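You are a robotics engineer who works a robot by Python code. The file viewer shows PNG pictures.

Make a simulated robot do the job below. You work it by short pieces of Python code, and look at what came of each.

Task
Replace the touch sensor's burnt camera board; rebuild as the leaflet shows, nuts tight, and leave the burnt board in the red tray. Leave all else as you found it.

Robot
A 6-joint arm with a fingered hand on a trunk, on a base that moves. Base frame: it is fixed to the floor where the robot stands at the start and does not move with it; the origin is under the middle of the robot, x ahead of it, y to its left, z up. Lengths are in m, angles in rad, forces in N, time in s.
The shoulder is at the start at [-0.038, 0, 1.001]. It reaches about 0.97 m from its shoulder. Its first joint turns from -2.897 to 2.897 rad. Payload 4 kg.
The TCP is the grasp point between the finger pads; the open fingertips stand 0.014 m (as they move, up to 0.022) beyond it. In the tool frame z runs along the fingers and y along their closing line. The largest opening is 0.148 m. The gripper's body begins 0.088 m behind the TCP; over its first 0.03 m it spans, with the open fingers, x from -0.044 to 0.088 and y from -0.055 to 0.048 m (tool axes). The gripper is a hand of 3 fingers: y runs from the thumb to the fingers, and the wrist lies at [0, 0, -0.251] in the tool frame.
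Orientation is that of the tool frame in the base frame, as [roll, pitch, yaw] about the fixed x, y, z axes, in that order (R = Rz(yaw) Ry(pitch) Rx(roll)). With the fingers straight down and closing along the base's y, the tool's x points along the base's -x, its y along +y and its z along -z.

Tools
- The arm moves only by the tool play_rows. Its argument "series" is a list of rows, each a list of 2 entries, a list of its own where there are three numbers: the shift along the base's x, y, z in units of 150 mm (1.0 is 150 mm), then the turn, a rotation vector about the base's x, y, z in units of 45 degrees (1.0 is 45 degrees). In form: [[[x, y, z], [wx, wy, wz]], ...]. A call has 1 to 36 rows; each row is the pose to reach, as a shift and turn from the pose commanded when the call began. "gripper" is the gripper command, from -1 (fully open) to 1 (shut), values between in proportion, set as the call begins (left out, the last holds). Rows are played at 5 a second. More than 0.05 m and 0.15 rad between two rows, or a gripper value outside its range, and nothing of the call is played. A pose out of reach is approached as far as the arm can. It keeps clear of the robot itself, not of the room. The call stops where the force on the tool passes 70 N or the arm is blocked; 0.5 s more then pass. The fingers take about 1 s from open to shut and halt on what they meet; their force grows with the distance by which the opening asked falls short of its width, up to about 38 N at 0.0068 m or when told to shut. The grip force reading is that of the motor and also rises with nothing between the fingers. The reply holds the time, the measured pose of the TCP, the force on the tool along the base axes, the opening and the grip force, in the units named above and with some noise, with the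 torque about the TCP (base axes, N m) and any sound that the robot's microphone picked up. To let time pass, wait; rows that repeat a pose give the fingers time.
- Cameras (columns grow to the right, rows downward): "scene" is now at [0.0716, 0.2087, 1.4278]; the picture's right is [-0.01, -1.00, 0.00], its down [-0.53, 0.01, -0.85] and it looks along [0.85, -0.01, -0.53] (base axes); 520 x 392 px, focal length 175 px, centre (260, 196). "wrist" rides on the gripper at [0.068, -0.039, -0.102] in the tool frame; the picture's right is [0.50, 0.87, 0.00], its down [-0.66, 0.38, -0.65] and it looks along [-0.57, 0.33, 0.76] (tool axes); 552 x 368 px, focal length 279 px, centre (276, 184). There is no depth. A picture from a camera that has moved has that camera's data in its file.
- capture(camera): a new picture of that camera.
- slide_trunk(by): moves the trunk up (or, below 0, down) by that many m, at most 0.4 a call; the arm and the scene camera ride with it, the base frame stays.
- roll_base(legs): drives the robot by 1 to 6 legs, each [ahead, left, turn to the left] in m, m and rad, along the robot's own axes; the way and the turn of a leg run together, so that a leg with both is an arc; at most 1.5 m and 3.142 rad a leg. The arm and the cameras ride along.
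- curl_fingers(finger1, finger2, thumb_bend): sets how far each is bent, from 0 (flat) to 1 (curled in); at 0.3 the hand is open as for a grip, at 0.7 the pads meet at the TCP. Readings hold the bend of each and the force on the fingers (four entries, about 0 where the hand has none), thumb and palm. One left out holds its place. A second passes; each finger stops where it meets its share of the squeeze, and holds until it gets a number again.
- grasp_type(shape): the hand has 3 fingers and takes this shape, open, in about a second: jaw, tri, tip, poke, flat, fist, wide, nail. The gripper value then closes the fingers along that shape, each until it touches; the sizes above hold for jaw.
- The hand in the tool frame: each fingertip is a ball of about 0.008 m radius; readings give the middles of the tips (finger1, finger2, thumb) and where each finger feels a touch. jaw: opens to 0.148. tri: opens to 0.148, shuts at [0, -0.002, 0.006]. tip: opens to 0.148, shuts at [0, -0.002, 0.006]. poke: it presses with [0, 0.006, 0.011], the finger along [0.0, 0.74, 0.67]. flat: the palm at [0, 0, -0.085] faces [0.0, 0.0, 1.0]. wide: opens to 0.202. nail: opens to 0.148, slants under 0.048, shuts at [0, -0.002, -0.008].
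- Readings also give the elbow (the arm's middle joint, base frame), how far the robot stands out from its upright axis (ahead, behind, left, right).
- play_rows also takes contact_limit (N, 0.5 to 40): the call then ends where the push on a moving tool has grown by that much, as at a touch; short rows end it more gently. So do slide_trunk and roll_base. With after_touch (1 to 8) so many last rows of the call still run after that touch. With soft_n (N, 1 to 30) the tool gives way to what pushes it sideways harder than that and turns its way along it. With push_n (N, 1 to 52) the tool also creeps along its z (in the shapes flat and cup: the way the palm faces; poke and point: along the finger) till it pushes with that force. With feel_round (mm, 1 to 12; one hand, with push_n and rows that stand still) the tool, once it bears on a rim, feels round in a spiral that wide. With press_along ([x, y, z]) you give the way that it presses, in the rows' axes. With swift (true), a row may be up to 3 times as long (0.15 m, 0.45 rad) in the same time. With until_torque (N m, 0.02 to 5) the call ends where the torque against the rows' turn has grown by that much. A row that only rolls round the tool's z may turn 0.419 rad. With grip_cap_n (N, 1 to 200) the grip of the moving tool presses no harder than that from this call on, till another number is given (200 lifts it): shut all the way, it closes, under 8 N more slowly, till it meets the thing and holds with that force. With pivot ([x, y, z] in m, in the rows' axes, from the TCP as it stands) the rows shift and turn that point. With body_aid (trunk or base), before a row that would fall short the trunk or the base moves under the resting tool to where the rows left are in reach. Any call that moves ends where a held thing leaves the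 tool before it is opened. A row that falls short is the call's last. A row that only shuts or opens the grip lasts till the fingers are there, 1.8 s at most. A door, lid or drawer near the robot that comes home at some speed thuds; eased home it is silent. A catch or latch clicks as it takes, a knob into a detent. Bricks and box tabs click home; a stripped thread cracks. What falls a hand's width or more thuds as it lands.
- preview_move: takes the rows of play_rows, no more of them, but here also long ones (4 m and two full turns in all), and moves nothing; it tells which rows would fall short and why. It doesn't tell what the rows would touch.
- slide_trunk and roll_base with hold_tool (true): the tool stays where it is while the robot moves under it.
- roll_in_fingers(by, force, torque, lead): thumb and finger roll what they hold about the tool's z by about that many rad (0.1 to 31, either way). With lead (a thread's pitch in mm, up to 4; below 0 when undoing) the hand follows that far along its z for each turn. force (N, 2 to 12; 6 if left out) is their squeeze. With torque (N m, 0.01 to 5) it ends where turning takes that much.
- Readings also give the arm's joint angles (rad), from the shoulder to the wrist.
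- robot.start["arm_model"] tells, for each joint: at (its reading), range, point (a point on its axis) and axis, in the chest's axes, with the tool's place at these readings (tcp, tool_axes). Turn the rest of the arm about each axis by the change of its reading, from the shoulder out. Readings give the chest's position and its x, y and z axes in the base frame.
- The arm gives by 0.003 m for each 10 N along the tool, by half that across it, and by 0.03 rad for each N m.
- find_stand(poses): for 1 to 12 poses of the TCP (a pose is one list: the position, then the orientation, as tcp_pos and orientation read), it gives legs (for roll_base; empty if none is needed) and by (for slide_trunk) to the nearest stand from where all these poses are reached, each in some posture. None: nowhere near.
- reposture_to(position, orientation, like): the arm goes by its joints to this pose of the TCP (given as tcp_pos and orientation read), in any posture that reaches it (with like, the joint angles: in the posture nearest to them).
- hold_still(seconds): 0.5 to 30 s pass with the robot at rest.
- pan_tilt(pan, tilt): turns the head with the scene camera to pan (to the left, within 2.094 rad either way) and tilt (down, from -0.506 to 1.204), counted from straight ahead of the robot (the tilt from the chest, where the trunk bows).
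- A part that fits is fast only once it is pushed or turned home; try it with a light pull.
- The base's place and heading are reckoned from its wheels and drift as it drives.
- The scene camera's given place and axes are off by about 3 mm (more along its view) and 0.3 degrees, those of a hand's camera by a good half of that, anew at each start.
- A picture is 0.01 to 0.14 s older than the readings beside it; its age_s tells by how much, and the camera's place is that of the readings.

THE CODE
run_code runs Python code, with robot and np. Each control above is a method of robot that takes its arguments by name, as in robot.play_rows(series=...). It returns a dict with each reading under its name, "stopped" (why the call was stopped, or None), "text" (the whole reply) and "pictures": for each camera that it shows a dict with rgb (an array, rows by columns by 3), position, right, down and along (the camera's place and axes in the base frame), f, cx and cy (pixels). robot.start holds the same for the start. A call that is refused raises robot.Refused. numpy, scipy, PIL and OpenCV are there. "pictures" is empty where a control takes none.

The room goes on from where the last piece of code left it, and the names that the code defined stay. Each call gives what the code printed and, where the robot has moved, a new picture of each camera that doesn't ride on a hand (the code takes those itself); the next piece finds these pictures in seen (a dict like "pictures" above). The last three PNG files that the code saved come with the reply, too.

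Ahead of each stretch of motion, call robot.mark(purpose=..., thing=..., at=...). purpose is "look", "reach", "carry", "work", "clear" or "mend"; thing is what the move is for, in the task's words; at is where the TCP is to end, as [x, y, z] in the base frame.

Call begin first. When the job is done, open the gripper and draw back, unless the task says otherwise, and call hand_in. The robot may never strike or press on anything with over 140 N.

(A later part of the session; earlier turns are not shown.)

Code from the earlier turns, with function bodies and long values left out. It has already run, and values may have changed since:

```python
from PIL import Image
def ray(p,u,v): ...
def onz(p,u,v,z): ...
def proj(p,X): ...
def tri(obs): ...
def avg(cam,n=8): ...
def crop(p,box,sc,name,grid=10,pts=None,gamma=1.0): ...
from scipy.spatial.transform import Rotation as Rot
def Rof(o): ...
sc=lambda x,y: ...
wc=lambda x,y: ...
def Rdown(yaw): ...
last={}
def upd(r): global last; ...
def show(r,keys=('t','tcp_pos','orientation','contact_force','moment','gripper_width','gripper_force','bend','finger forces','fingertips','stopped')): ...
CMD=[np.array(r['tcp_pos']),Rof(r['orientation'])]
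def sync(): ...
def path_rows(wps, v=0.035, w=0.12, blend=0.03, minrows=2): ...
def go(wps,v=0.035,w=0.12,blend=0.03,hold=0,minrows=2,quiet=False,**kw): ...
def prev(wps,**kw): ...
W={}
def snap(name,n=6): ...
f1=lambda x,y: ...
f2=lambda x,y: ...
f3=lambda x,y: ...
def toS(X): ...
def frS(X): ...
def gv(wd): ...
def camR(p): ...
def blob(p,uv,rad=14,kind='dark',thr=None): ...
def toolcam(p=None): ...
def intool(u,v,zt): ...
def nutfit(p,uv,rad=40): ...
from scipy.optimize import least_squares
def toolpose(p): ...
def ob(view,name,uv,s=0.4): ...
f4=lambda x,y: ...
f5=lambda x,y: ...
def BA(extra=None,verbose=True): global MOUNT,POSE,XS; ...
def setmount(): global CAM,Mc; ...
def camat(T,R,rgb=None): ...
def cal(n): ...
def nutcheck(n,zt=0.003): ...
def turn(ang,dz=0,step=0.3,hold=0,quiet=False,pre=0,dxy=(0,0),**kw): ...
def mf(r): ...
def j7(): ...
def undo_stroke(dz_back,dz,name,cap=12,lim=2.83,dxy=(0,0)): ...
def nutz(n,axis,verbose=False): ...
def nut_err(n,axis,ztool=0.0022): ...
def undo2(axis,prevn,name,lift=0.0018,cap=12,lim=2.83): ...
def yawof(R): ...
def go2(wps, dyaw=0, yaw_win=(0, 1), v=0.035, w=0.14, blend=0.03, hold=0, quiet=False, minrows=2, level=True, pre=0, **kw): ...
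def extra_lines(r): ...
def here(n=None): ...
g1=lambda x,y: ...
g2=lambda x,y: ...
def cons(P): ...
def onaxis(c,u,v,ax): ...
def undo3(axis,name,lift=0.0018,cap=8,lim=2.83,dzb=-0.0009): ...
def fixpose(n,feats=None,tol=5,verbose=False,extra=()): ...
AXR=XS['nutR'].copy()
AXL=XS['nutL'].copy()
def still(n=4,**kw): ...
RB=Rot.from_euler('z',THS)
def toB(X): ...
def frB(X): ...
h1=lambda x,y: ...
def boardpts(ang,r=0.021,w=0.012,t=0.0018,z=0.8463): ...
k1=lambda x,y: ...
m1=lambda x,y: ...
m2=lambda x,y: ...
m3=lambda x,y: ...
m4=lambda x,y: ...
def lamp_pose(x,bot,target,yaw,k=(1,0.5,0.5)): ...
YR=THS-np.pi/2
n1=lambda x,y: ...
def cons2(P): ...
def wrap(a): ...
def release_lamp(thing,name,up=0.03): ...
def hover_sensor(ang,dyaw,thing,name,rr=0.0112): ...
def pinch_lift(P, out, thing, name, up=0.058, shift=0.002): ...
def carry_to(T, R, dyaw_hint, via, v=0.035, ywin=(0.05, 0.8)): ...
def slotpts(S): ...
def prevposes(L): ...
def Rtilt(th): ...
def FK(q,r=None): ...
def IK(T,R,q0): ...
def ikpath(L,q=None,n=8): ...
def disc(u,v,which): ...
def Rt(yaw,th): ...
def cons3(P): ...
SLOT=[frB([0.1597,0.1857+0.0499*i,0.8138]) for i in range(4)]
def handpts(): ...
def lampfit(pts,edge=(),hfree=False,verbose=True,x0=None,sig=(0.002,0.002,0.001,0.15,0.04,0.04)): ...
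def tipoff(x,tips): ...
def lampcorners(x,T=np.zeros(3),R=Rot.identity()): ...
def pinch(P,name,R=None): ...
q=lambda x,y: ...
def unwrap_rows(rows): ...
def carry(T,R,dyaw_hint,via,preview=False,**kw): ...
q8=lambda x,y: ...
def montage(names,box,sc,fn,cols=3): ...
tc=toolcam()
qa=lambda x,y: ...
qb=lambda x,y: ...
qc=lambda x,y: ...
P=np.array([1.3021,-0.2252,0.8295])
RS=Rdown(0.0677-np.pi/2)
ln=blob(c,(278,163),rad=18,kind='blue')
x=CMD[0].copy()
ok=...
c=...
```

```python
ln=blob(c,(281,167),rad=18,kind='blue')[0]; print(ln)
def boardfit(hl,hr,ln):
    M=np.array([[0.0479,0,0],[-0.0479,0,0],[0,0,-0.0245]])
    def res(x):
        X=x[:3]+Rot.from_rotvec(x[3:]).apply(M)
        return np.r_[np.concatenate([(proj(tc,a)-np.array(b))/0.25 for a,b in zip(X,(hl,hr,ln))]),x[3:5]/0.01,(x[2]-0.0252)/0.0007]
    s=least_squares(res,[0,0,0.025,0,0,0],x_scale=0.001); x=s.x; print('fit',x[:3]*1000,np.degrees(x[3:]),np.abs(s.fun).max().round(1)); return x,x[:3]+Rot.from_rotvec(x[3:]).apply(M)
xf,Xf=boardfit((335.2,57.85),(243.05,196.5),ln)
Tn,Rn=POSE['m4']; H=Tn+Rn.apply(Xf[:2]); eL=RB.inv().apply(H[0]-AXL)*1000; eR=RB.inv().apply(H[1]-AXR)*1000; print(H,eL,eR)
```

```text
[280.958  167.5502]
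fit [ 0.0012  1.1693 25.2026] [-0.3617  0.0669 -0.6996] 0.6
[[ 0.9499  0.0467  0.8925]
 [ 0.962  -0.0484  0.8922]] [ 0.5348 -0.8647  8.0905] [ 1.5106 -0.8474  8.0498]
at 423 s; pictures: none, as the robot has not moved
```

```python
here('m4')
P=CMD[0]+RB.apply([-0.00102,0.00086,-0.0068]); Rc=Rot.from_rotvec([0,0,-0.0102])*CMD[1]
r=go([(P,Rc)],v=0.003,hold=1)
snap('m5',8); c=fixpose('m5',verbose=True)
Tn,Rn=POSE['m5']; H=Tn+Rn.apply(Xf[:2]); print(H,RB.inv().apply(H[0]-AXL)*1000,RB.inv().apply(H[1]-AXR)*1000)
crop(c,(315,38,355,78),20,'a.png',grid=5,pts=[[*AXL[:2],0.881],H[0],H[0]-[0,0,0.0028]])
crop(c,(223,176,263,216),20,'b.png',grid=5,pts=[[*AXR[:2],0.881],H[1]])
```

```text
t: 424.4 | tcp_pos: [0.9539, 0.0003, 0.9103] | orientation: [-3.14, -0.001, 1.674] | contact_force: [0.1, 0.2, -0.8] | moment: [0.04, -0.01, -0.02] | gripper_width: 0.0144 | gripper_force: 7.9 | bend: [0.67, 0.66, 0.66] | finger forces: [5.9, 7.0, 0.0, 0.0, 6.2, 0.1] | fingertips: [[0.0133, 0.0069, 0.0046], [-0.013, 0.0077, 0.0053], [-0.0003, -0.013, 0.0049]] | stopped: None
  fix m5 ['sFR', 'sBL', 'red'] [-0.1528  0.0727  0.5382 -0.0625  0.1908  0.3385] 0.6 [0.9541 0.0001 0.9113] [-3.1412 -0.0023  1.6765]
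[[ 0.9496  0.0478  0.8863]
 [ 0.9608 -0.0473  0.8859]] [0.3442 0.3411 1.8823] [0.5084 0.3528 1.7651]
at 424 s; pictures: scene, a.png, b.png
```

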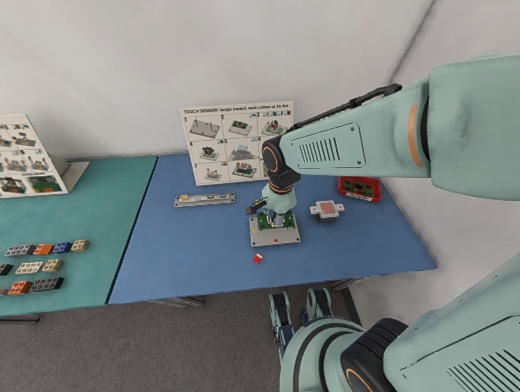

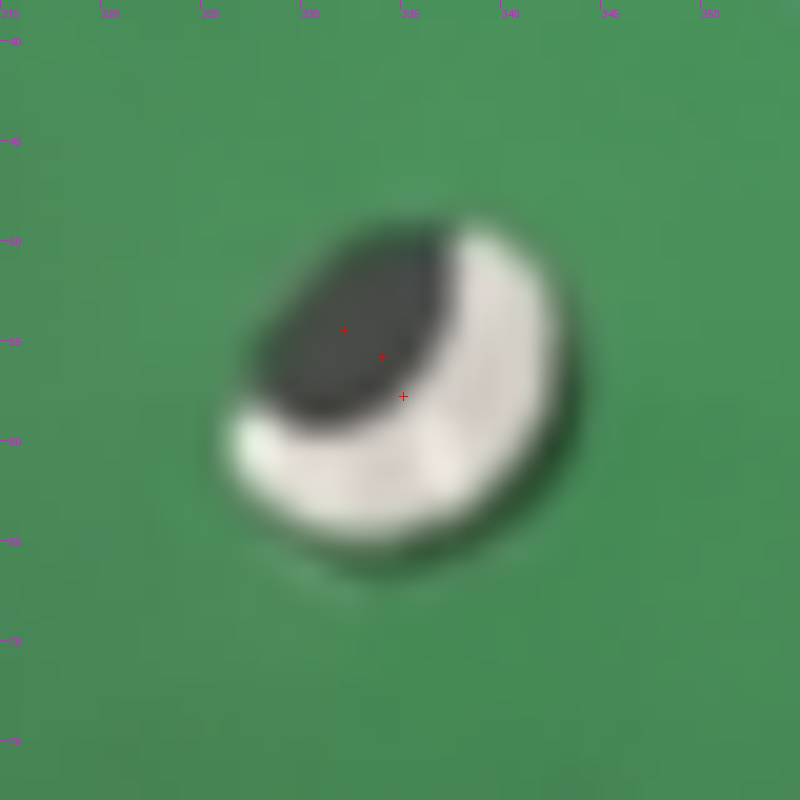

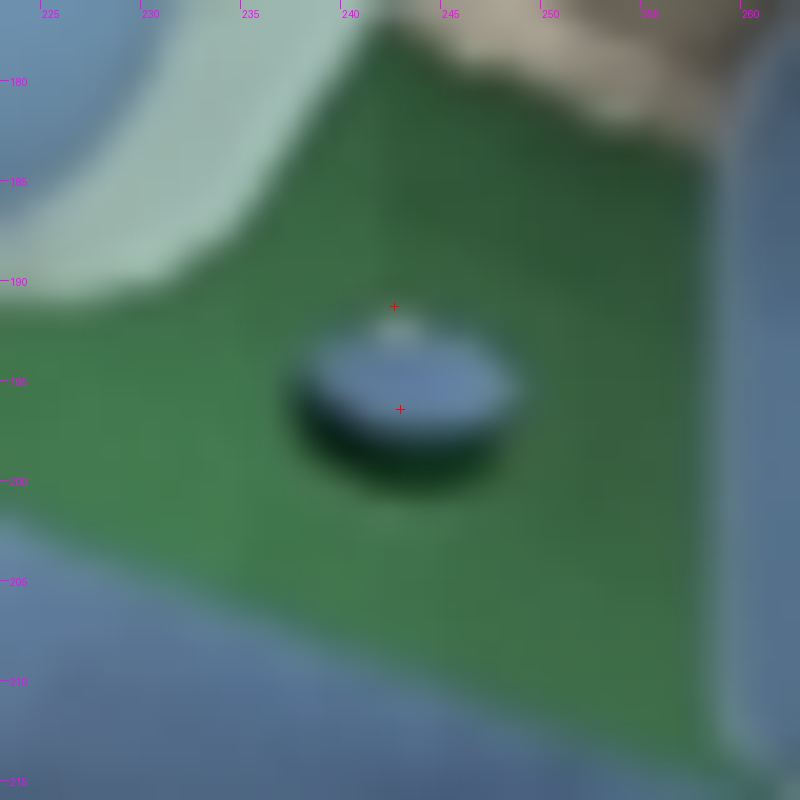

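```python
here('m5')
P=CMD[0]+RB.apply([-0.0003,-0.0002,0])
r=go([(P+[0,0,-0.001],None),(P+[0,0,-0.014],None)],v=0.002,blend=0.002,contact_limit=2)
snap('m6',6); c=fixpose('m6',verbose=True)
Tn,Rn=POSE['m6']; H=Tn+Rn.apply(Xf[:2]); print(H,RB.inv().apply(H[0]-AXL)*1000,RB.inv().apply(H[1]-AXR)*1000)
montage(['m5','m6'],(190,0,420,260),3,'a.png',cols=2)
```

```text
t: 426.6 | tcp_pos: [0.9547, 0.0003, 0.8971] | orientation: [-3.14, -0.001, 1.674] | contact_force: [-0.3, 0.4, 0.6] | moment: [-0.04, -0.03, -0.03] | gripper_width: 0.015 | gripper_force: 8.1 | bend: [0.67, 0.66, 0.66] | finger forces: [6.5, 7.4, 0.0, 0.0, 6.8, 0.1] | fingertips: [[0.0133, 0.0069, 0.0046], [-0.0126, 0.007, 0.0051], [0.0004, -0.0133, 0.006]] | stopped: None
  fix m6 ['sBL', 'red'] [-0.5782  0.4062  0.05    0.3653  0.3321 -0.0747] 0.4 [ 0.9539 -0.0003  0.8975] [-3.141  -0.0022  1.6759]
[[ 0.9494  0.0474  0.8724]
 [ 0.9606 -0.0477  0.8721]] [  0.1341  -0.04   -11.9463] [  0.2407  -0.0285 -12.0507]
at 427 s; pictures: scene, a.png
```

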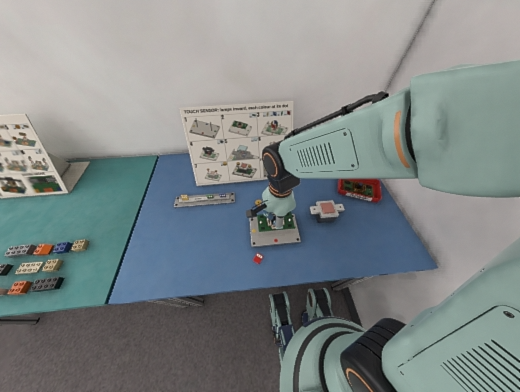

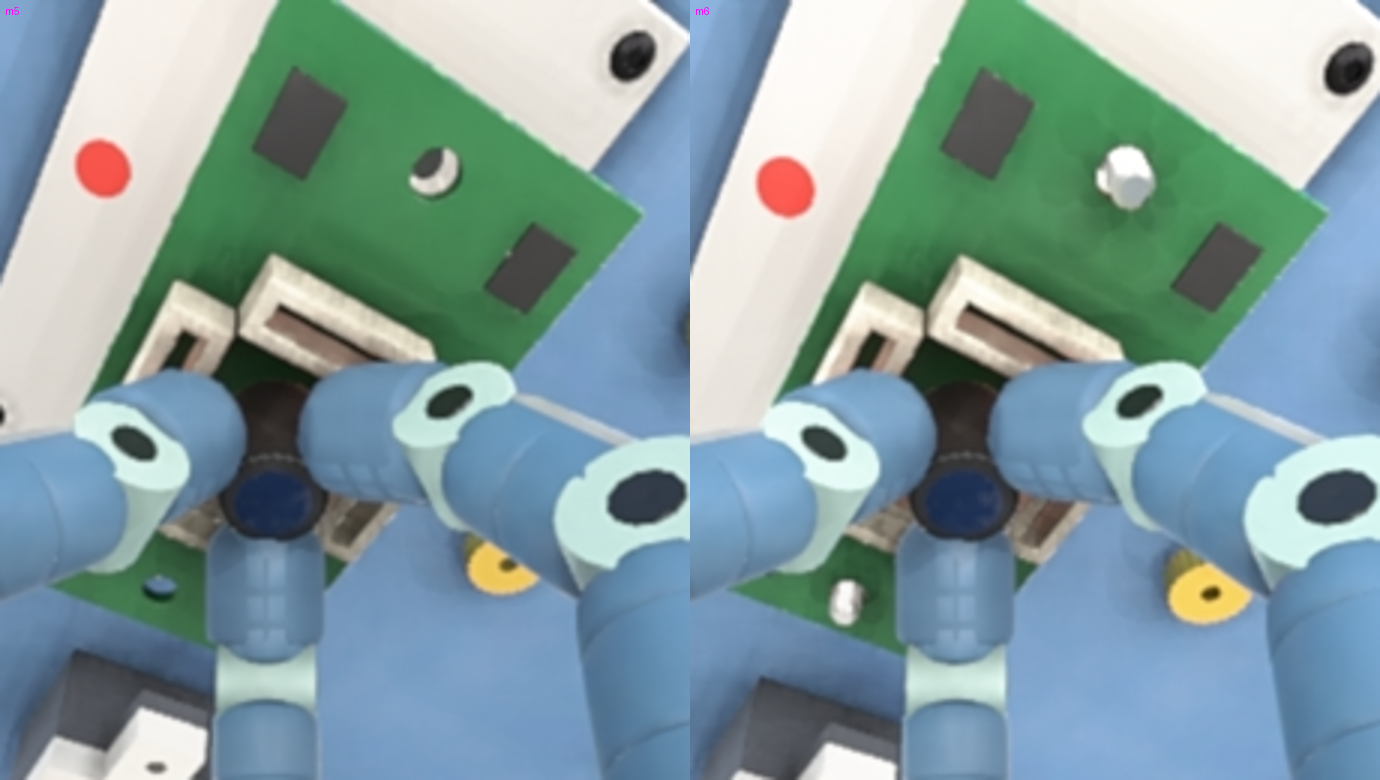

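```python
here('m6')
r=go([(np.r_[CMD[0][:2],0.8385],None)],v=0.0045,contact_limit=3)
snap('m7',6); c=fixpose('m7',verbose=True)
Tn,Rn=POSE['m7']; H=Tn+Rn.apply(Xf[:2]); print(H,extra_lines(r))
montage(['m6','m7'],(190,0,420,260),3,'a.png',cols=2)
```

```text
t: 427.7 | tcp_pos: [0.9538, 0.0002, 0.8951] | orientation: [-3.14, -0.001, 1.674] | contact_force: [-0.4, -0.6, -0.6] | moment: [0.0, 0.03, -0.01] | gripper_width: 0.0153 | gripper_force: 7.8 | bend: [0.67, 0.66, 0.66] | finger forces: [6.5, 7.3, 0.0, 0.1, 6.6, 0.0] | fingertips: [[0.0125, 0.0066, 0.0059], [-0.0137, 0.0084, 0.0056], [0.0005, -0.0134, 0.0042]] | stopped: stopped in row 3: the force on the tool changed by as much as was asked; the commanded pose now lies on the row's line, as far along as the tool got
  fix m7 ['sBL', 'red'] [-0.2391  0.1429 -0.1319  0.1253  0.1125 -0.3014] 0.4 [0.9538 0.0003 0.8955] [-3.1404 -0.002   1.6758]
[[ 0.9494  0.048   0.8705]
 [ 0.9606 -0.0471  0.8702]] ['touch: [[0.0078, 0.0053, 0.0043], [-0.0076, 0.005, 0.0054], [-0.001, -0.0079, 0.0042]]', "stopped in row 3: the force on the tool changed by as much as was asked; the commanded pose now lies on the row's line, as far along as the tool got"]
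at 428 s; pictures: scene, a.png
```

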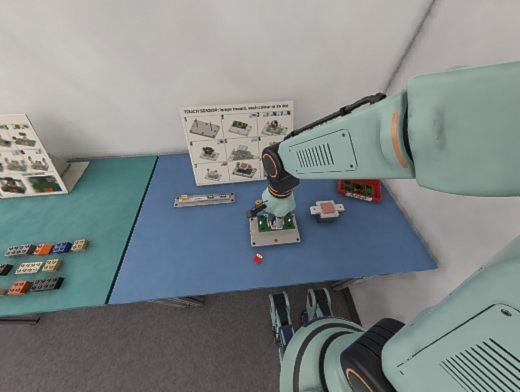

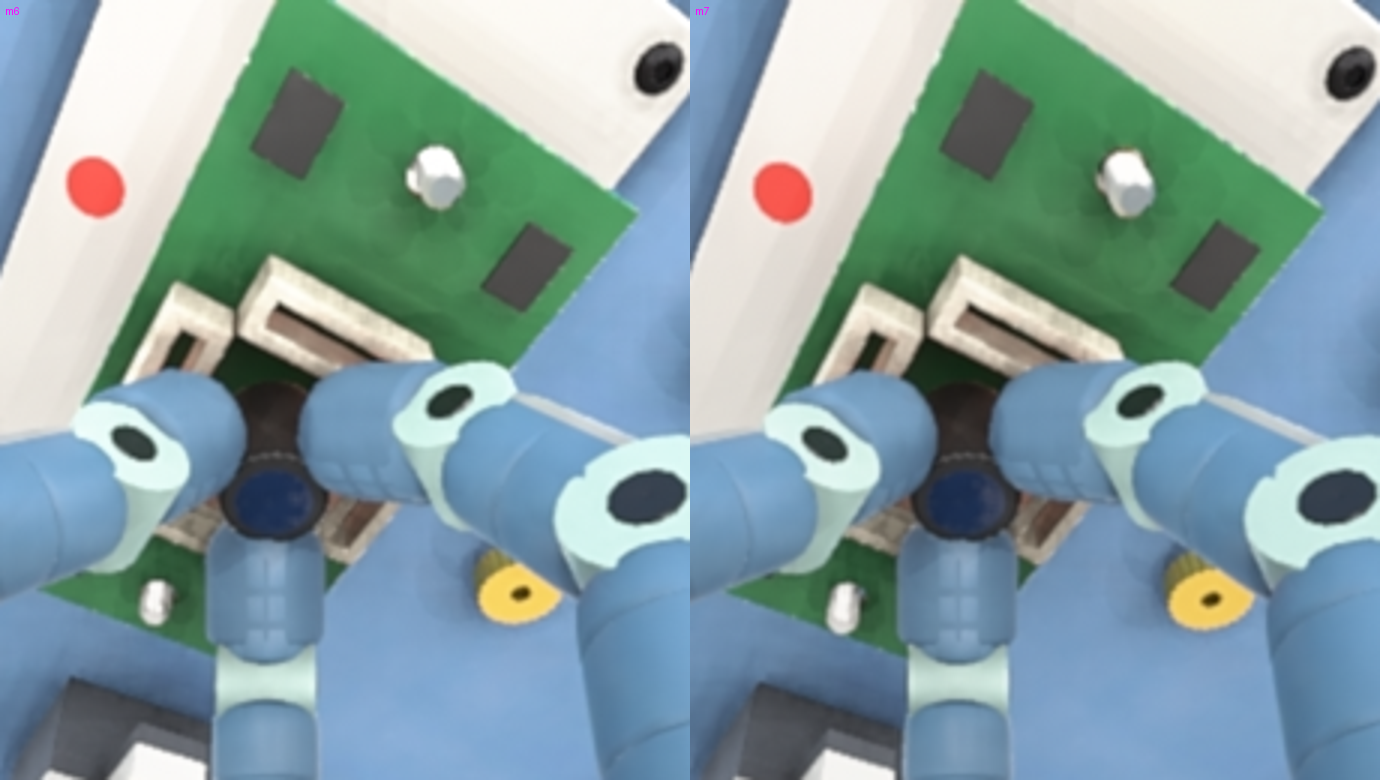

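```python
here('m7')
P=CMD[0]+RB.apply([0.0,-0.0003,0])
r=go([(P+[0,0,-0.003],None),(np.r_[P[:2],0.8385],None)],v=0.004,blend=0.003,contact_limit=5)
snap('m8',6); c=fixpose('m8',verbose=True)
Tn,Rn=POSE['m8']; H=Tn+Rn.apply(Xf[:2]); print(H,extra_lines(r))
montage(['m7','m8'],(190,0,420,260),3,'a.png',cols=2)
```

```text
t: 431.7 | tcp_pos: [0.9539, -0.0004, 0.842] | orientation: [3.141, -0.003, 1.674] | contact_force: [-1.1, 0.5, 0.4] | moment: [0.01, 0.0, 0.0] | gripper_width: 0.0154 | gripper_force: 8.1 | bend: [0.67, 0.66, 0.66] | finger forces: [7.1, 7.7, 0.0, 0.0, 7.1, 0.0] | fingertips: [[0.0129, 0.0065, 0.0049], [-0.0137, 0.0084, 0.0056], [0.0005, -0.0134, 0.0042]] | stopped: stopped in row 16: the force on the tool changed by as much as was asked; the commanded pose now lies on the row's line, as far along as the tool got
  fix m8 ['sBL', 'red'] [-0.1422  0.4534 -0.5403 -0.0967  0.0629  0.191 ] 0.3 [ 0.9536 -0.0007  0.8411] [ 3.141  -0.0021  1.6757]
[[ 0.9492  0.047   0.8161]
 [ 0.9604 -0.0481  0.8157]] ['touch: [[0.0078, 0.0053, 0.0045], [-0.0094, 0.0054, 0.0048], [-0.0013, -0.0079, 0.0055]]', "stopped in row 16: the force on the tool changed by as much as was asked; the commanded pose now lies on the row's line, as far along as the tool got"]
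at 432 s; pictures: scene, a.png
```

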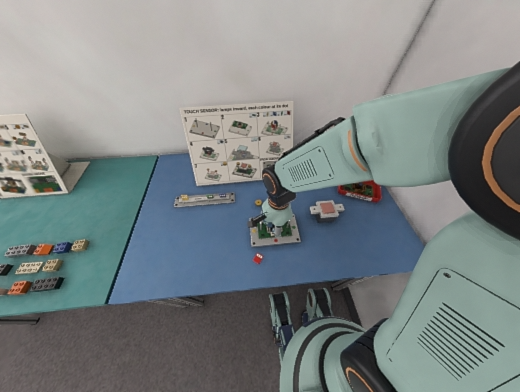

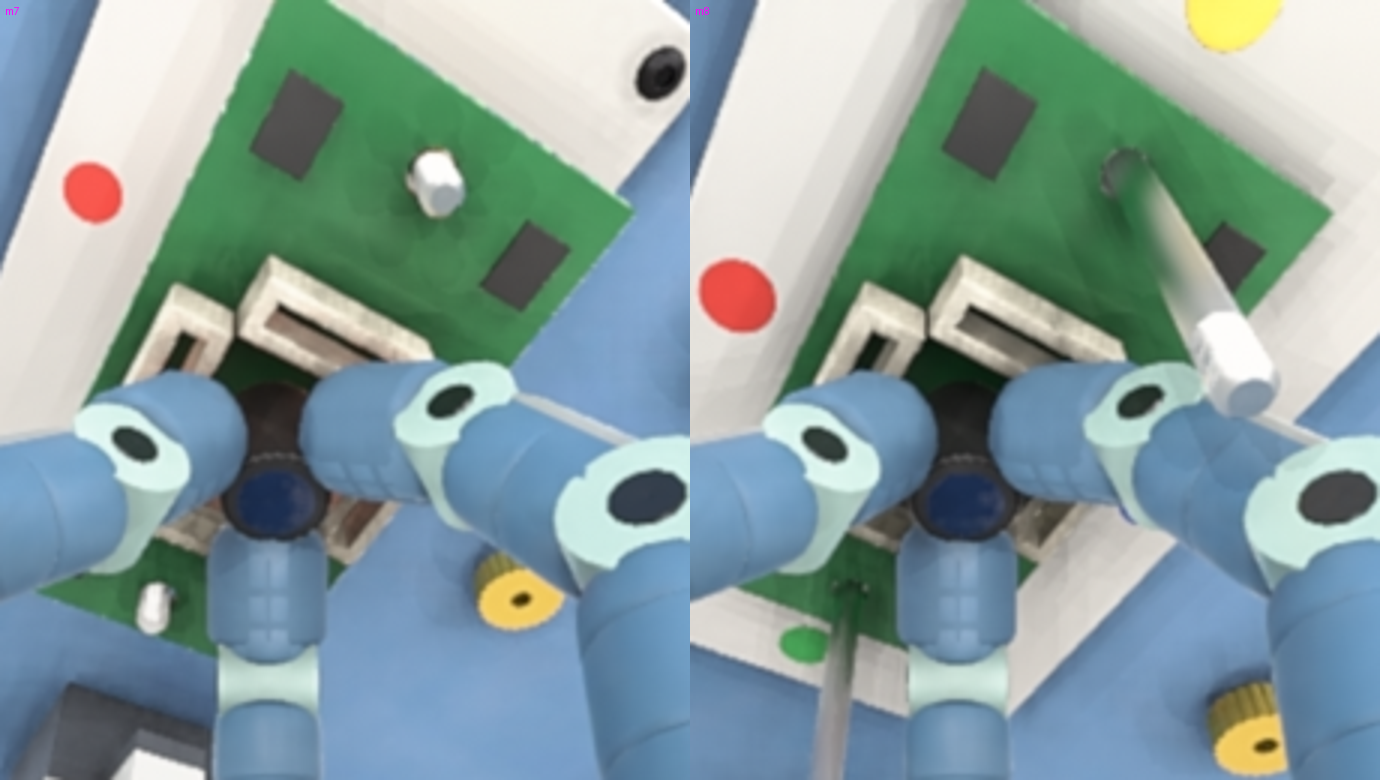

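```python
here('m8')
robot.mark(purpose='clear',thing='spare camera board',at=list(frB([0,0,0.9])))
r=upd(robot.curl_fingers(finger1=0.595,finger2=0.595,thumb_bend=0.29)); show(r)
r=go([(CMD[0]+[0,0,0.03],None)],v=0.012,hold=1)
snap('m9',12); c=fixpose('m9',verbose=True)
crop(c,(220,60,340,180),10,'a.png')
Image.fromarray(W['m9']['rgb']).resize((1104,736),Image.BICUBIC).save('b.png')
```

```text
t: 433.0 | tcp_pos: [0.9563, 0.0001, 0.8408] | orientation: [3.14, -0.003, 1.677] | contact_force: [5.3, 1.1, 2.2] | moment: [0.0, -0.02, 0.0] | gripper_width: 0.0261 | gripper_force: 2.6 | bend: [0.61, 0.61, 0.64] | finger forces: [0.0, 0.0, 0.0, 0.0, 5.0, 0.0] | fingertips: [[0.0215, 0.0127, 0.0049], [-0.0216, 0.0129, 0.0044], [0.0006, -0.0226, 0.0085]] | stopped: None
t: 434.5 | tcp_pos: [0.9538, 0.0006, 0.8713] | orientation: [3.141, -0.003, 1.675] | contact_force: [0.4, 0.6, 0.5] | moment: [0.02, -0.01, 0.03] | gripper_width: 0.0632 | gripper_force: 0.0 | bend: [0.59, 0.59, 0.51] | finger forces: [0.1, 0.0, 0.0, 0.0, 0.1, 0.0] | fingertips: [[0.0249, 0.0151, 0.0064], [-0.0239, 0.0139, 0.0058], [0.0001, -0.06, 0.0095]] | stopped: None
  fix m9 ['sFR', 'sBL', 'green', 'red'] [ 0.119  -0.5589 -0.8675 -0.2337 -0.1299 -0.0992] 1.6 [ 0.9537 -0.0007  0.8703] [ 3.1413 -0.0024  1.6774]
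at 434 s; pictures: scene, a.png, b.png
```

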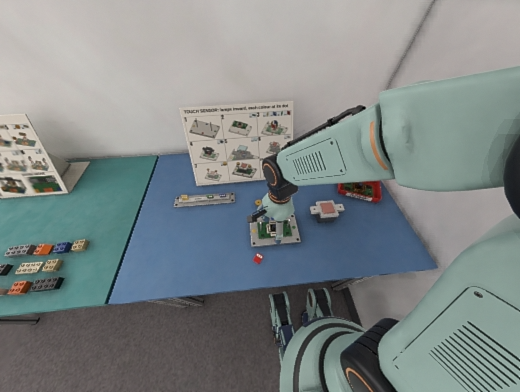

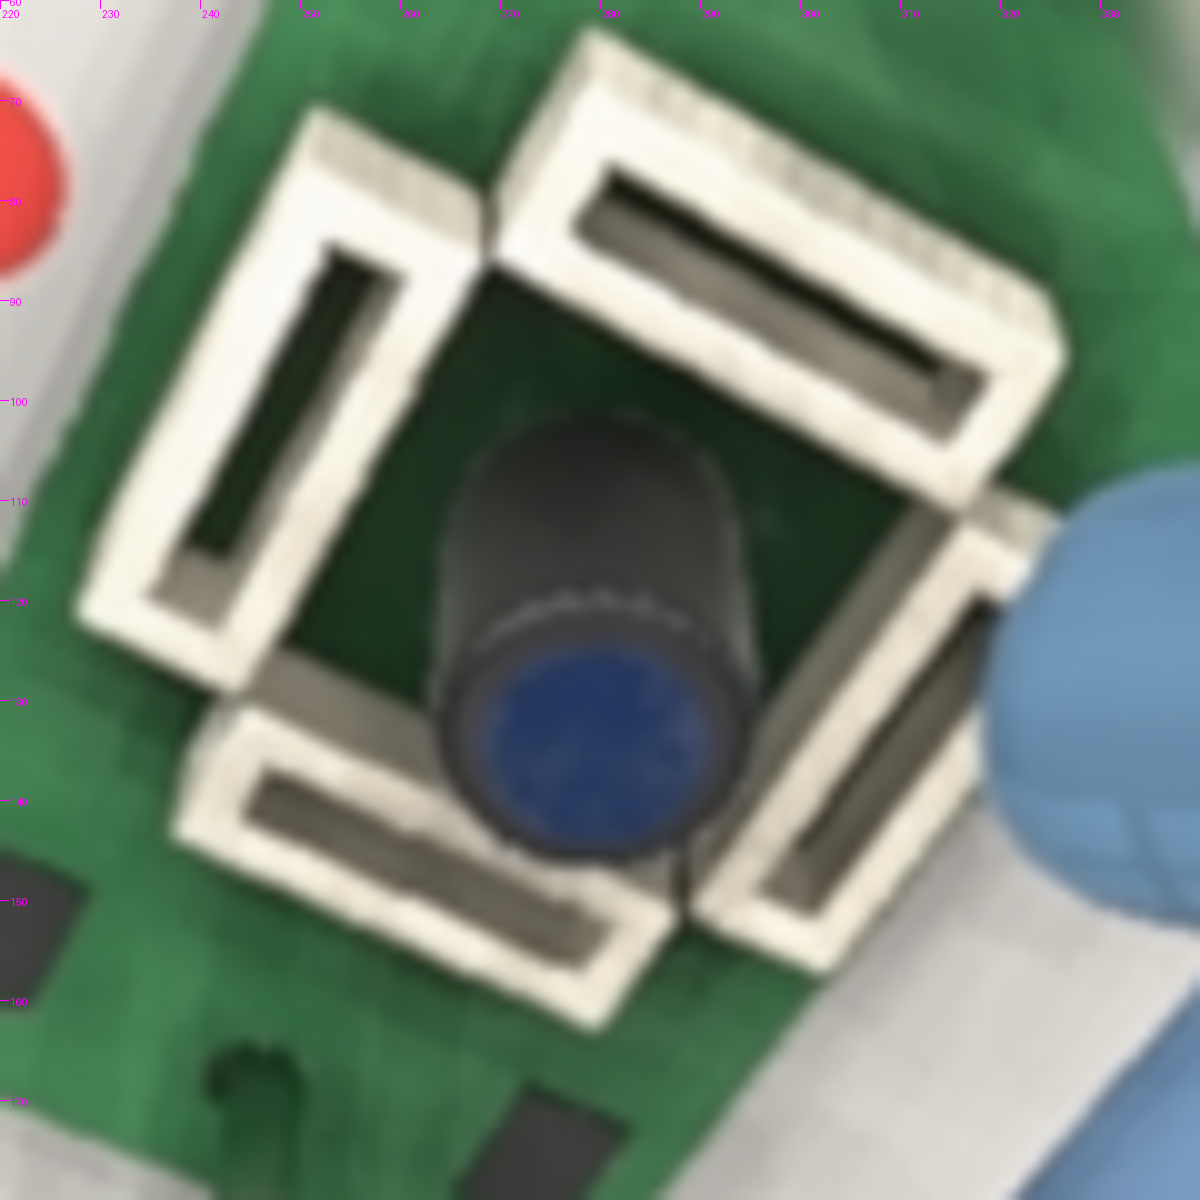

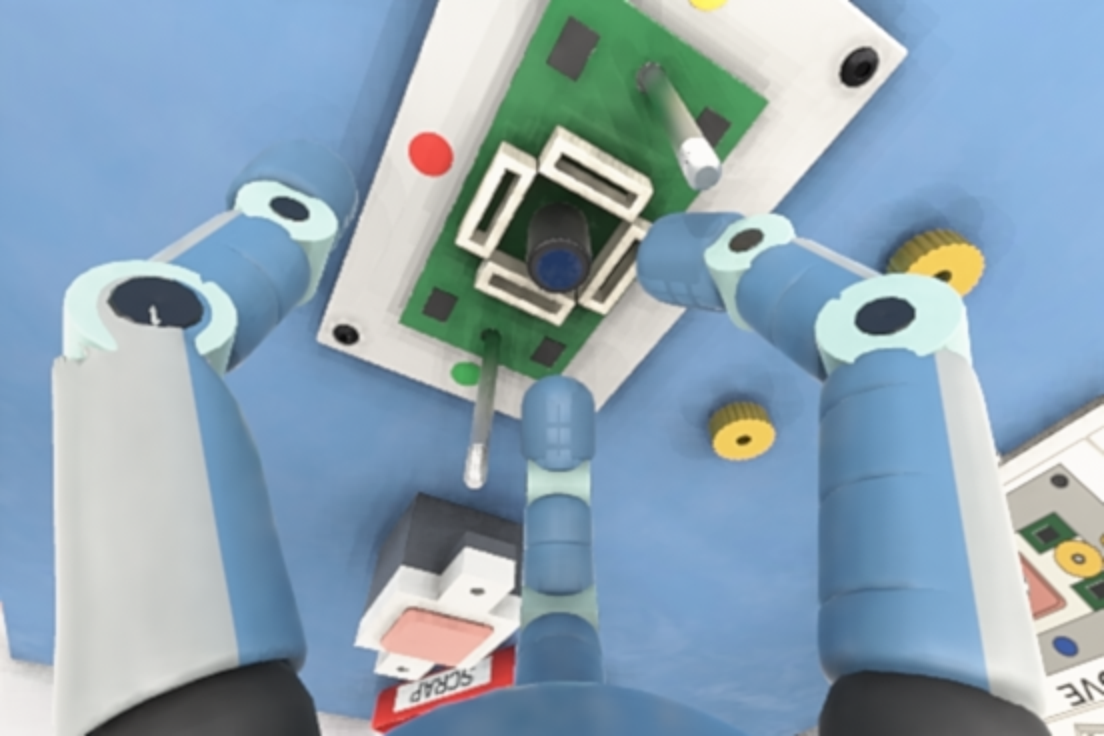

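```python
qq=lambda x,y:(220+x/10,60+y/10)
SK={'yellow':[(610,160),(992,375),(947,447),(570,232)],'red':[(330,240),(408,273),(222,632),(143,598)],'green':[(268,762),(617,922),(578,973),(238,815)],'blue':[(975,585),(815,918),(757,890)]}
for z in(0.825,):
    for k,v in SK.items():
        X=np.array([toB(onz(c,*qq(*p),z)) for p in v])*1000; print(k,X[:,:2].round(2).tolist(),X.mean(0).round(2))
print(toB(onz(c,*qq(596,747),0.8403))*1000)
r=upd(robot.capture(camera='wrist')); print(r['bend'])
```

```text
yellow [[-12.99, 22.81], [11.46, 23.03], [11.71, 18.29], [-12.94, 18.44]] [ -0.69  20.64 825.  ]
red [[-23.97, 11.71], [-19.49, 12.17], [-19.11, -12.46], [-24.09, -12.72]] [-21.66  -0.33 825.  ]
green [[-12.89, -19.13], [11.72, -18.8], [11.51, -23.49], [-12.88, -23.48]] [ -0.64 -21.22 825.  ]
blue [[18.04, 12.02], [22.62, -12.29], [18.24, -12.31]] [ 19.63  -4.2  825.  ]
[ -0.5764  -0.5518 840.3   ]
Traceback (most recent call last):
  File "code138", line 8, in <module>
    r=upd(robot.capture(camera='wrist')); print(r['bend'])
                                                ~^^^^^^^^
KeyError: 'bend'
at 434 s; pictures: none, as the robot has not moved
```

```python
print(list(last.keys()))
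CB=np.array([-0.00065,-0.0003])
c3_=cal('j3'); crop(c3_,(230,150,290,220),14,'a.png',grid=5,pts=slotpts(SLOT[0]))
crop(cal('h11'),(260,85,330,165),13,'b.png',grid=5,pts=slotpts(SLOT[3]))
crop(cal('e4'),(260,95,330,175),13,'c.png',grid=5,pts=slotpts(SLOT[0]))
```

```text
['stopped', 'text', 'taken', 'pictures']
at 434 s; pictures: a.png, b.png, c.png
```

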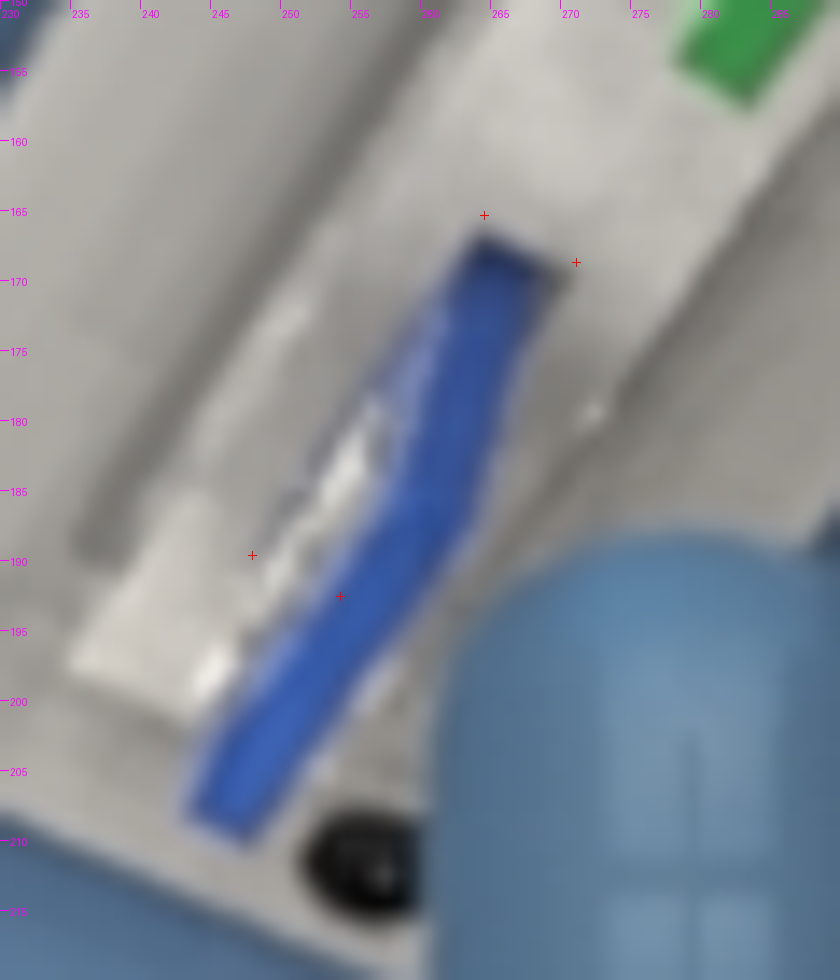

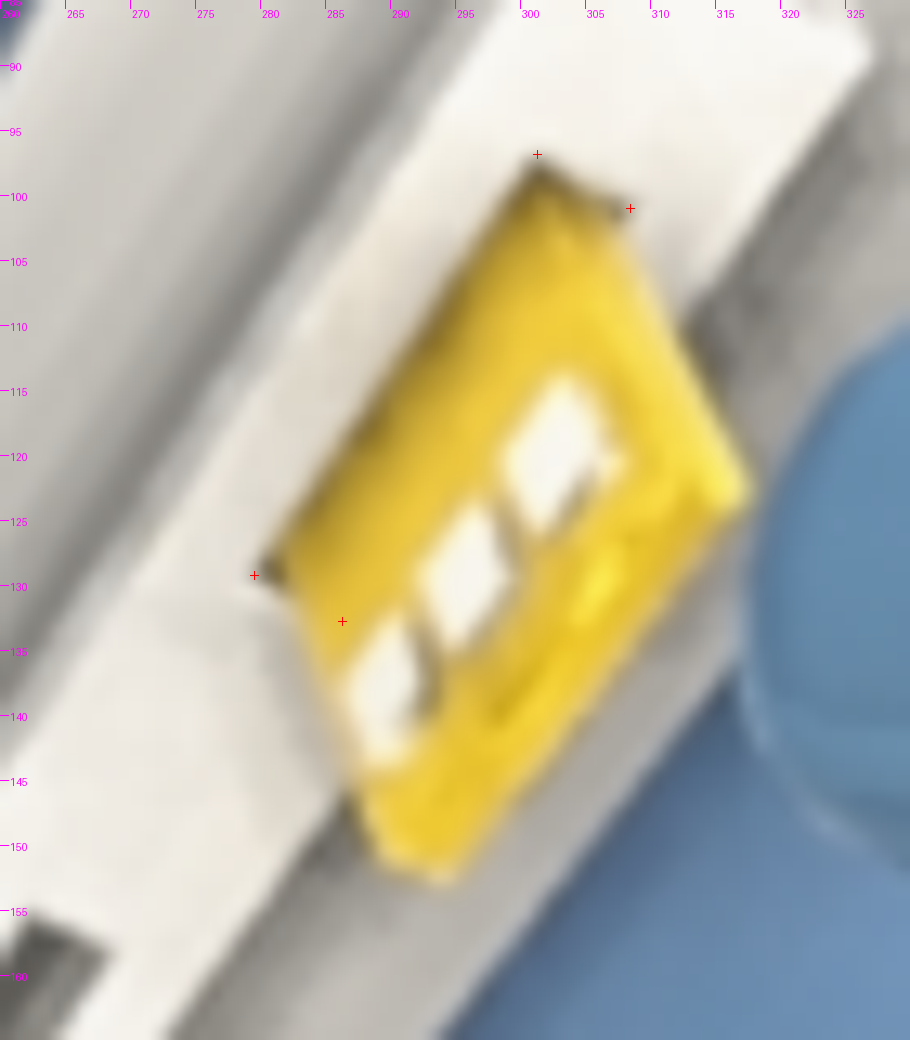

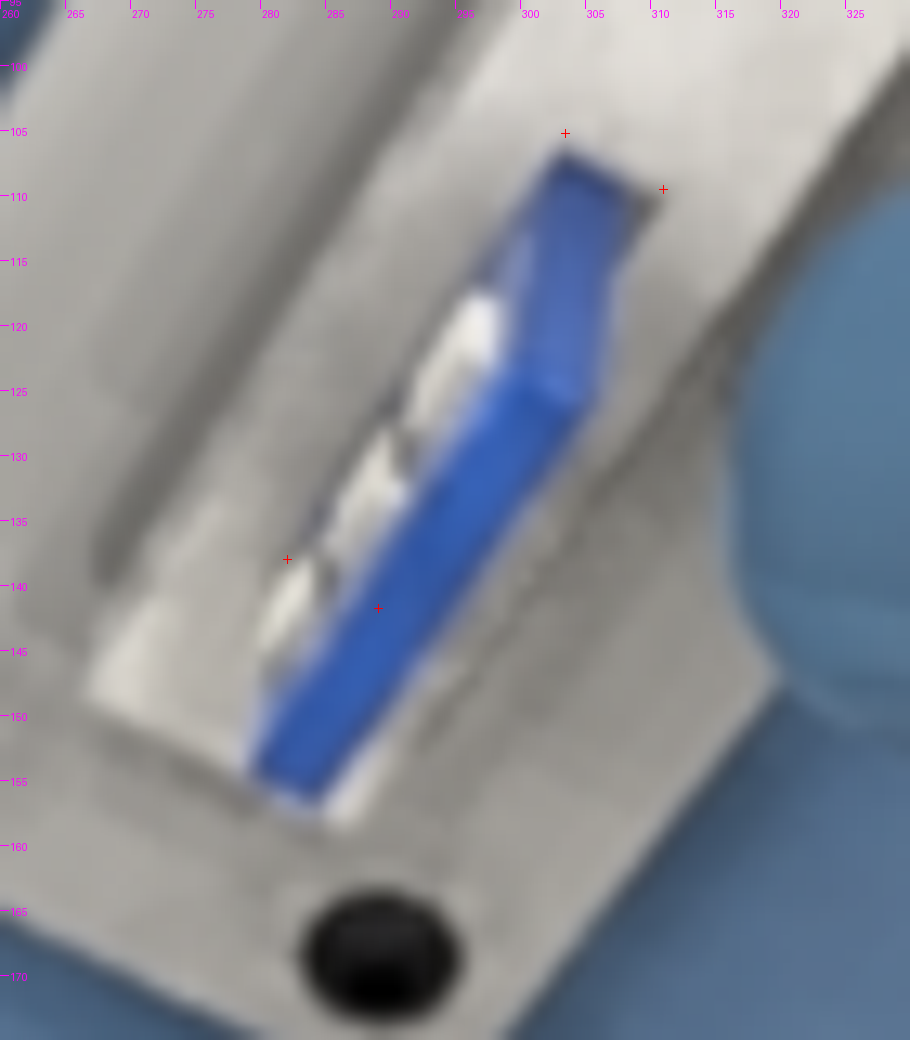

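```python
r=upd(robot.hold_still(seconds=0.5)); show(r)
def topB(n,pts,z): 
    X=np.array([toB(onz(cal(n),u,v,z)) for u,v in pts])*1000; print(n,X[:,:2].round(1).tolist(),X.mean(0).round(2)); return X.mean(0)/1000
f13=lambda x,y,x0,y0,s=13:(x0+x/s,y0+y/s)
topB('e4',[f13(*p,260,95) for p in[(525,375),(590,412),(248,778),(315,812)]],0.8352)
topB('j3',[f13(*p,230,150,14) for p in[(415,500),(472,528),(183,820),(248,850)]],0.8352)
topB('j3',[f13(*p,215,60,7) for p in[(597,445),(636,468),(442,661),(478,684)]],0.8352)
topB('h11',[f13(*p,260,85) for p in[(700,472),(753,500),(385,860),(447,888)]],0.8342)
print([toB(s) for s in SLOT])
```

```text
t: 435.0 | tcp_pos: [0.9538, 0.0005, 0.8712] | orientation: [-3.141, -0.005, 1.676] | contact_force: [-1.0, -0.3, 0.8] | moment: [0.01, 0.01, -0.01] | gripper_width: 0.0753 | gripper_force: 0.1 | bend: [0.59, 0.59, 0.46] | finger forces: [0.0, 0.1, 0.0, 0.0, 0.1, 0.1] | fingertips: [[0.0249, 0.0151, 0.0064], [-0.0239, 0.0139, 0.0058], [0.0, -0.0724, 0.0077]] | stopped: None
e4 [[156.3, 196.8], [159.5, 196.7], [156.2, 173.3], [159.7, 173.3]] [157.93 185.03 835.2 ]
j3 [[156.4, 197.2], [159.4, 197.1], [156.2, 173.2], [159.8, 173.1]] [157.97 185.14 835.2 ]
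j3 [[154.9, 247.0], [158.5, 246.9], [154.6, 223.8], [158.3, 223.4]] [156.6 235.3 835.2]
h11 [[165.0, 346.8], [167.8, 346.8], [164.0, 322.5], [167.4, 322.6]] [166.07 334.66 834.2 ]
[array([0.1597, 0.1857, 0.8138]), array([0.1597, 0.2356, 0.8138]), array([0.1597, 0.2855, 0.8138]), array([0.1597, 0.3354, 0.8138])]
at 435 s; pictures: scene
```

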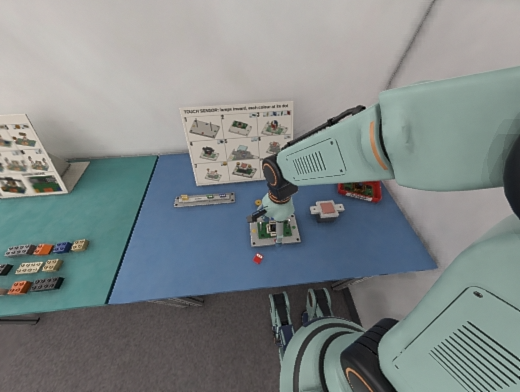

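```python
GP=np.array([0,0.0116,0.0068])
def grip_pose(top,lean,th):
    # top: B coords of the top's centre; lean>0: top away from the robot
    G=frB(np.array(top)-0.007*np.array([np.sin(lean),0,np.cos(lean)])); R=Rt(YR,th); return G-R.apply(GP),R
Pg,Rg=grip_pose([0.158,0.1851,0.8352],np.radians(-2.3),np.radians(-5))
here('m9'); x=CMD[0].copy()
robot.mark(purpose='reach',thing='blue lamp board',at=list(Pg))
Ph=Pg-Rg.apply([0,0,0.019])
r=carry(Ph,Rg,0,[[x[0],x[1],0.912],[Ph[0]-0.01,Ph[1]-0.015,0.912]],ywin=(0.3,0.85))
snap('n1',10); c=fixpose('n1',verbose=True)
crop(c,(260,95,330,185),12,'a.png',grid=5,pts=slotpts(SLOT[0]))
Image.fromarray(W['n1']['rgb']).resize((1104,736),Image.BICUBIC).save('b.png')
```

```text
t: 437.7 | tcp_pos: [1.077, 0.2008, 0.8519] | orientation: [3.058, 0.006, 1.681] | contact_force: [0.4, 0.2, -0.8] | moment: [0.04, -0.03, -0.01] | gripper_width: 0.0931 | gripper_force: 0.0 | bend: [0.59, 0.59, 0.3] | finger forces: [0.0, 0.0, 0.1, 0.0, 0.0, 0.0] | fingertips: [[0.0249, 0.0151, 0.0064], [-0.0239, 0.0139, 0.0058], [0.0002, -0.0905, 0.0029]] | stopped: None
  j7 0.731 []
  fix n1 ['rS1', 'rS2'] [ 0.1981  0.0711  0.1078 -0.0052 -0.0788  0.1462] 0.4 [1.0771 0.2001 0.8526] [3.0568 0.0065 1.6813]
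at 438 s; pictures: scene, a.png, b.png
```

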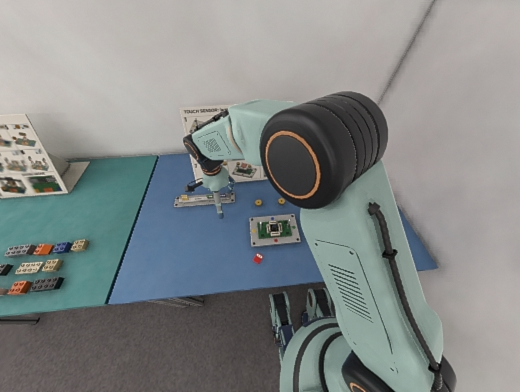

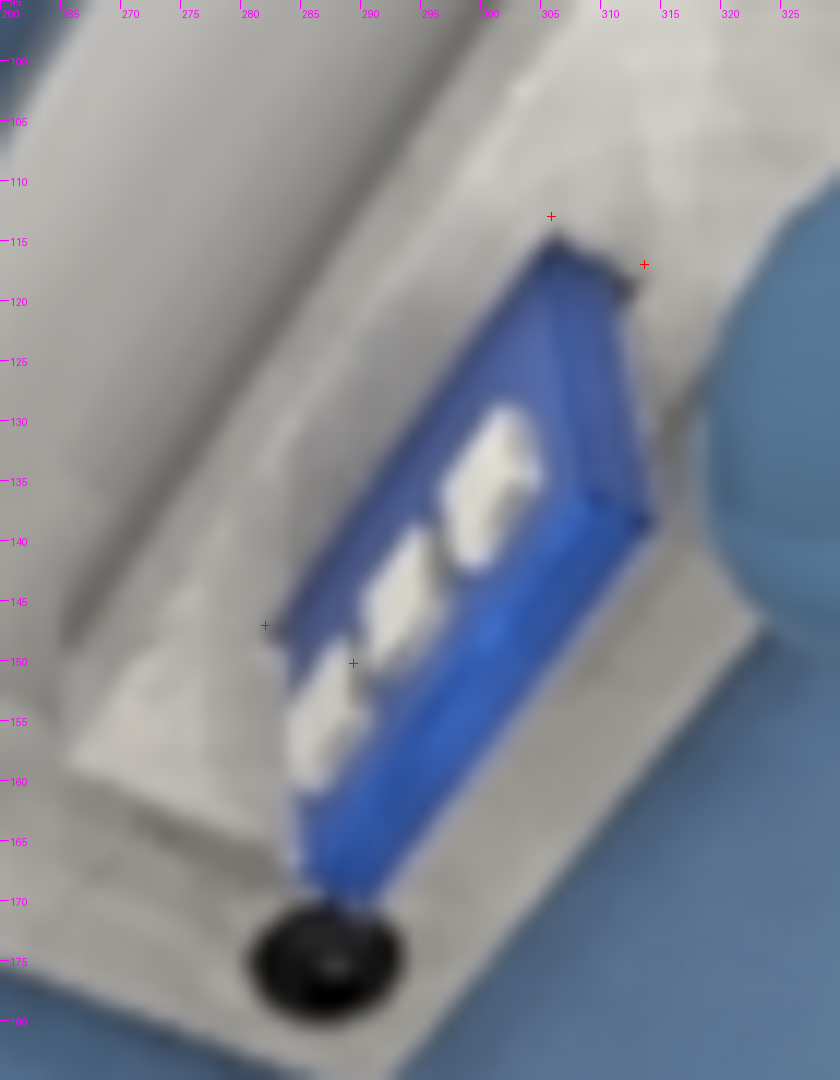

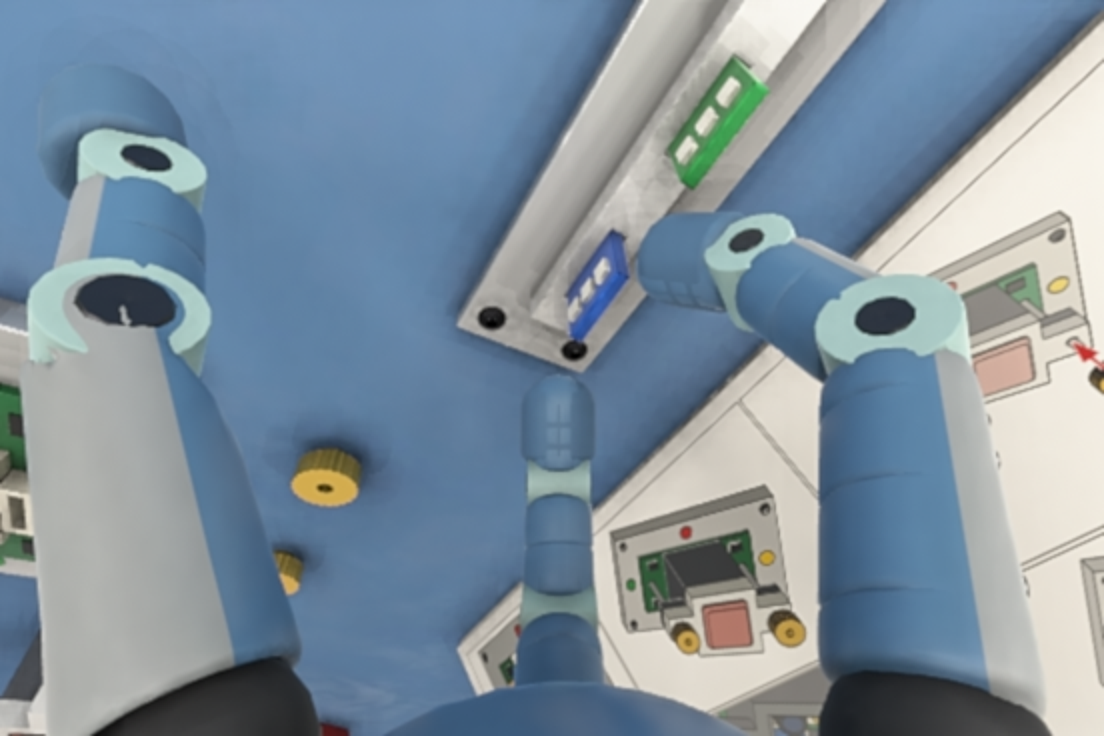

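```python
top=topB('n1',[f13(*p,260,95,12) for p in[(590,492),(657,525),(298,882),(365,915)]],0.8352)
Pg,Rg=grip_pose(top,np.radians(-2.3),np.radians(-5))
here('n1'); print(RB.inv().apply(Pg-CMD[0])*1000)
go([(Pg-Rg.apply([0,0,0.012]),Rg),(Pg,Rg)],v=0.007,blend=0.006,quiet=True,hold=1)
snap('n2',10); c=fixpose('n2',verbose=True); print('err',RB.inv().apply(POSE['n2'][0]-Pg)*1000,last['finger forces'])
crop(c,(255,110,345,210),12,'a.png')
```

```text
n1 [[156.1, 197.3], [159.6, 197.2], [156.2, 173.5], [160.0, 173.2]] [157.97 185.3  835.2 ]
[  1.6892   0.5942 -18.5979]
  fix n2 ['rS1'] [-0.2619  0.1534 -0.2418  0.1179  0.0692 -0.0824] 0.3 [1.0784 0.2023 0.8349] [ 3.0556 -0.0022  1.6906]
err [-0.1389  1.4645  0.8851] [0.0, 0.0, 0.0, 0.1, 0.0, 0.1]
at 439 s; pictures: scene, a.png
```

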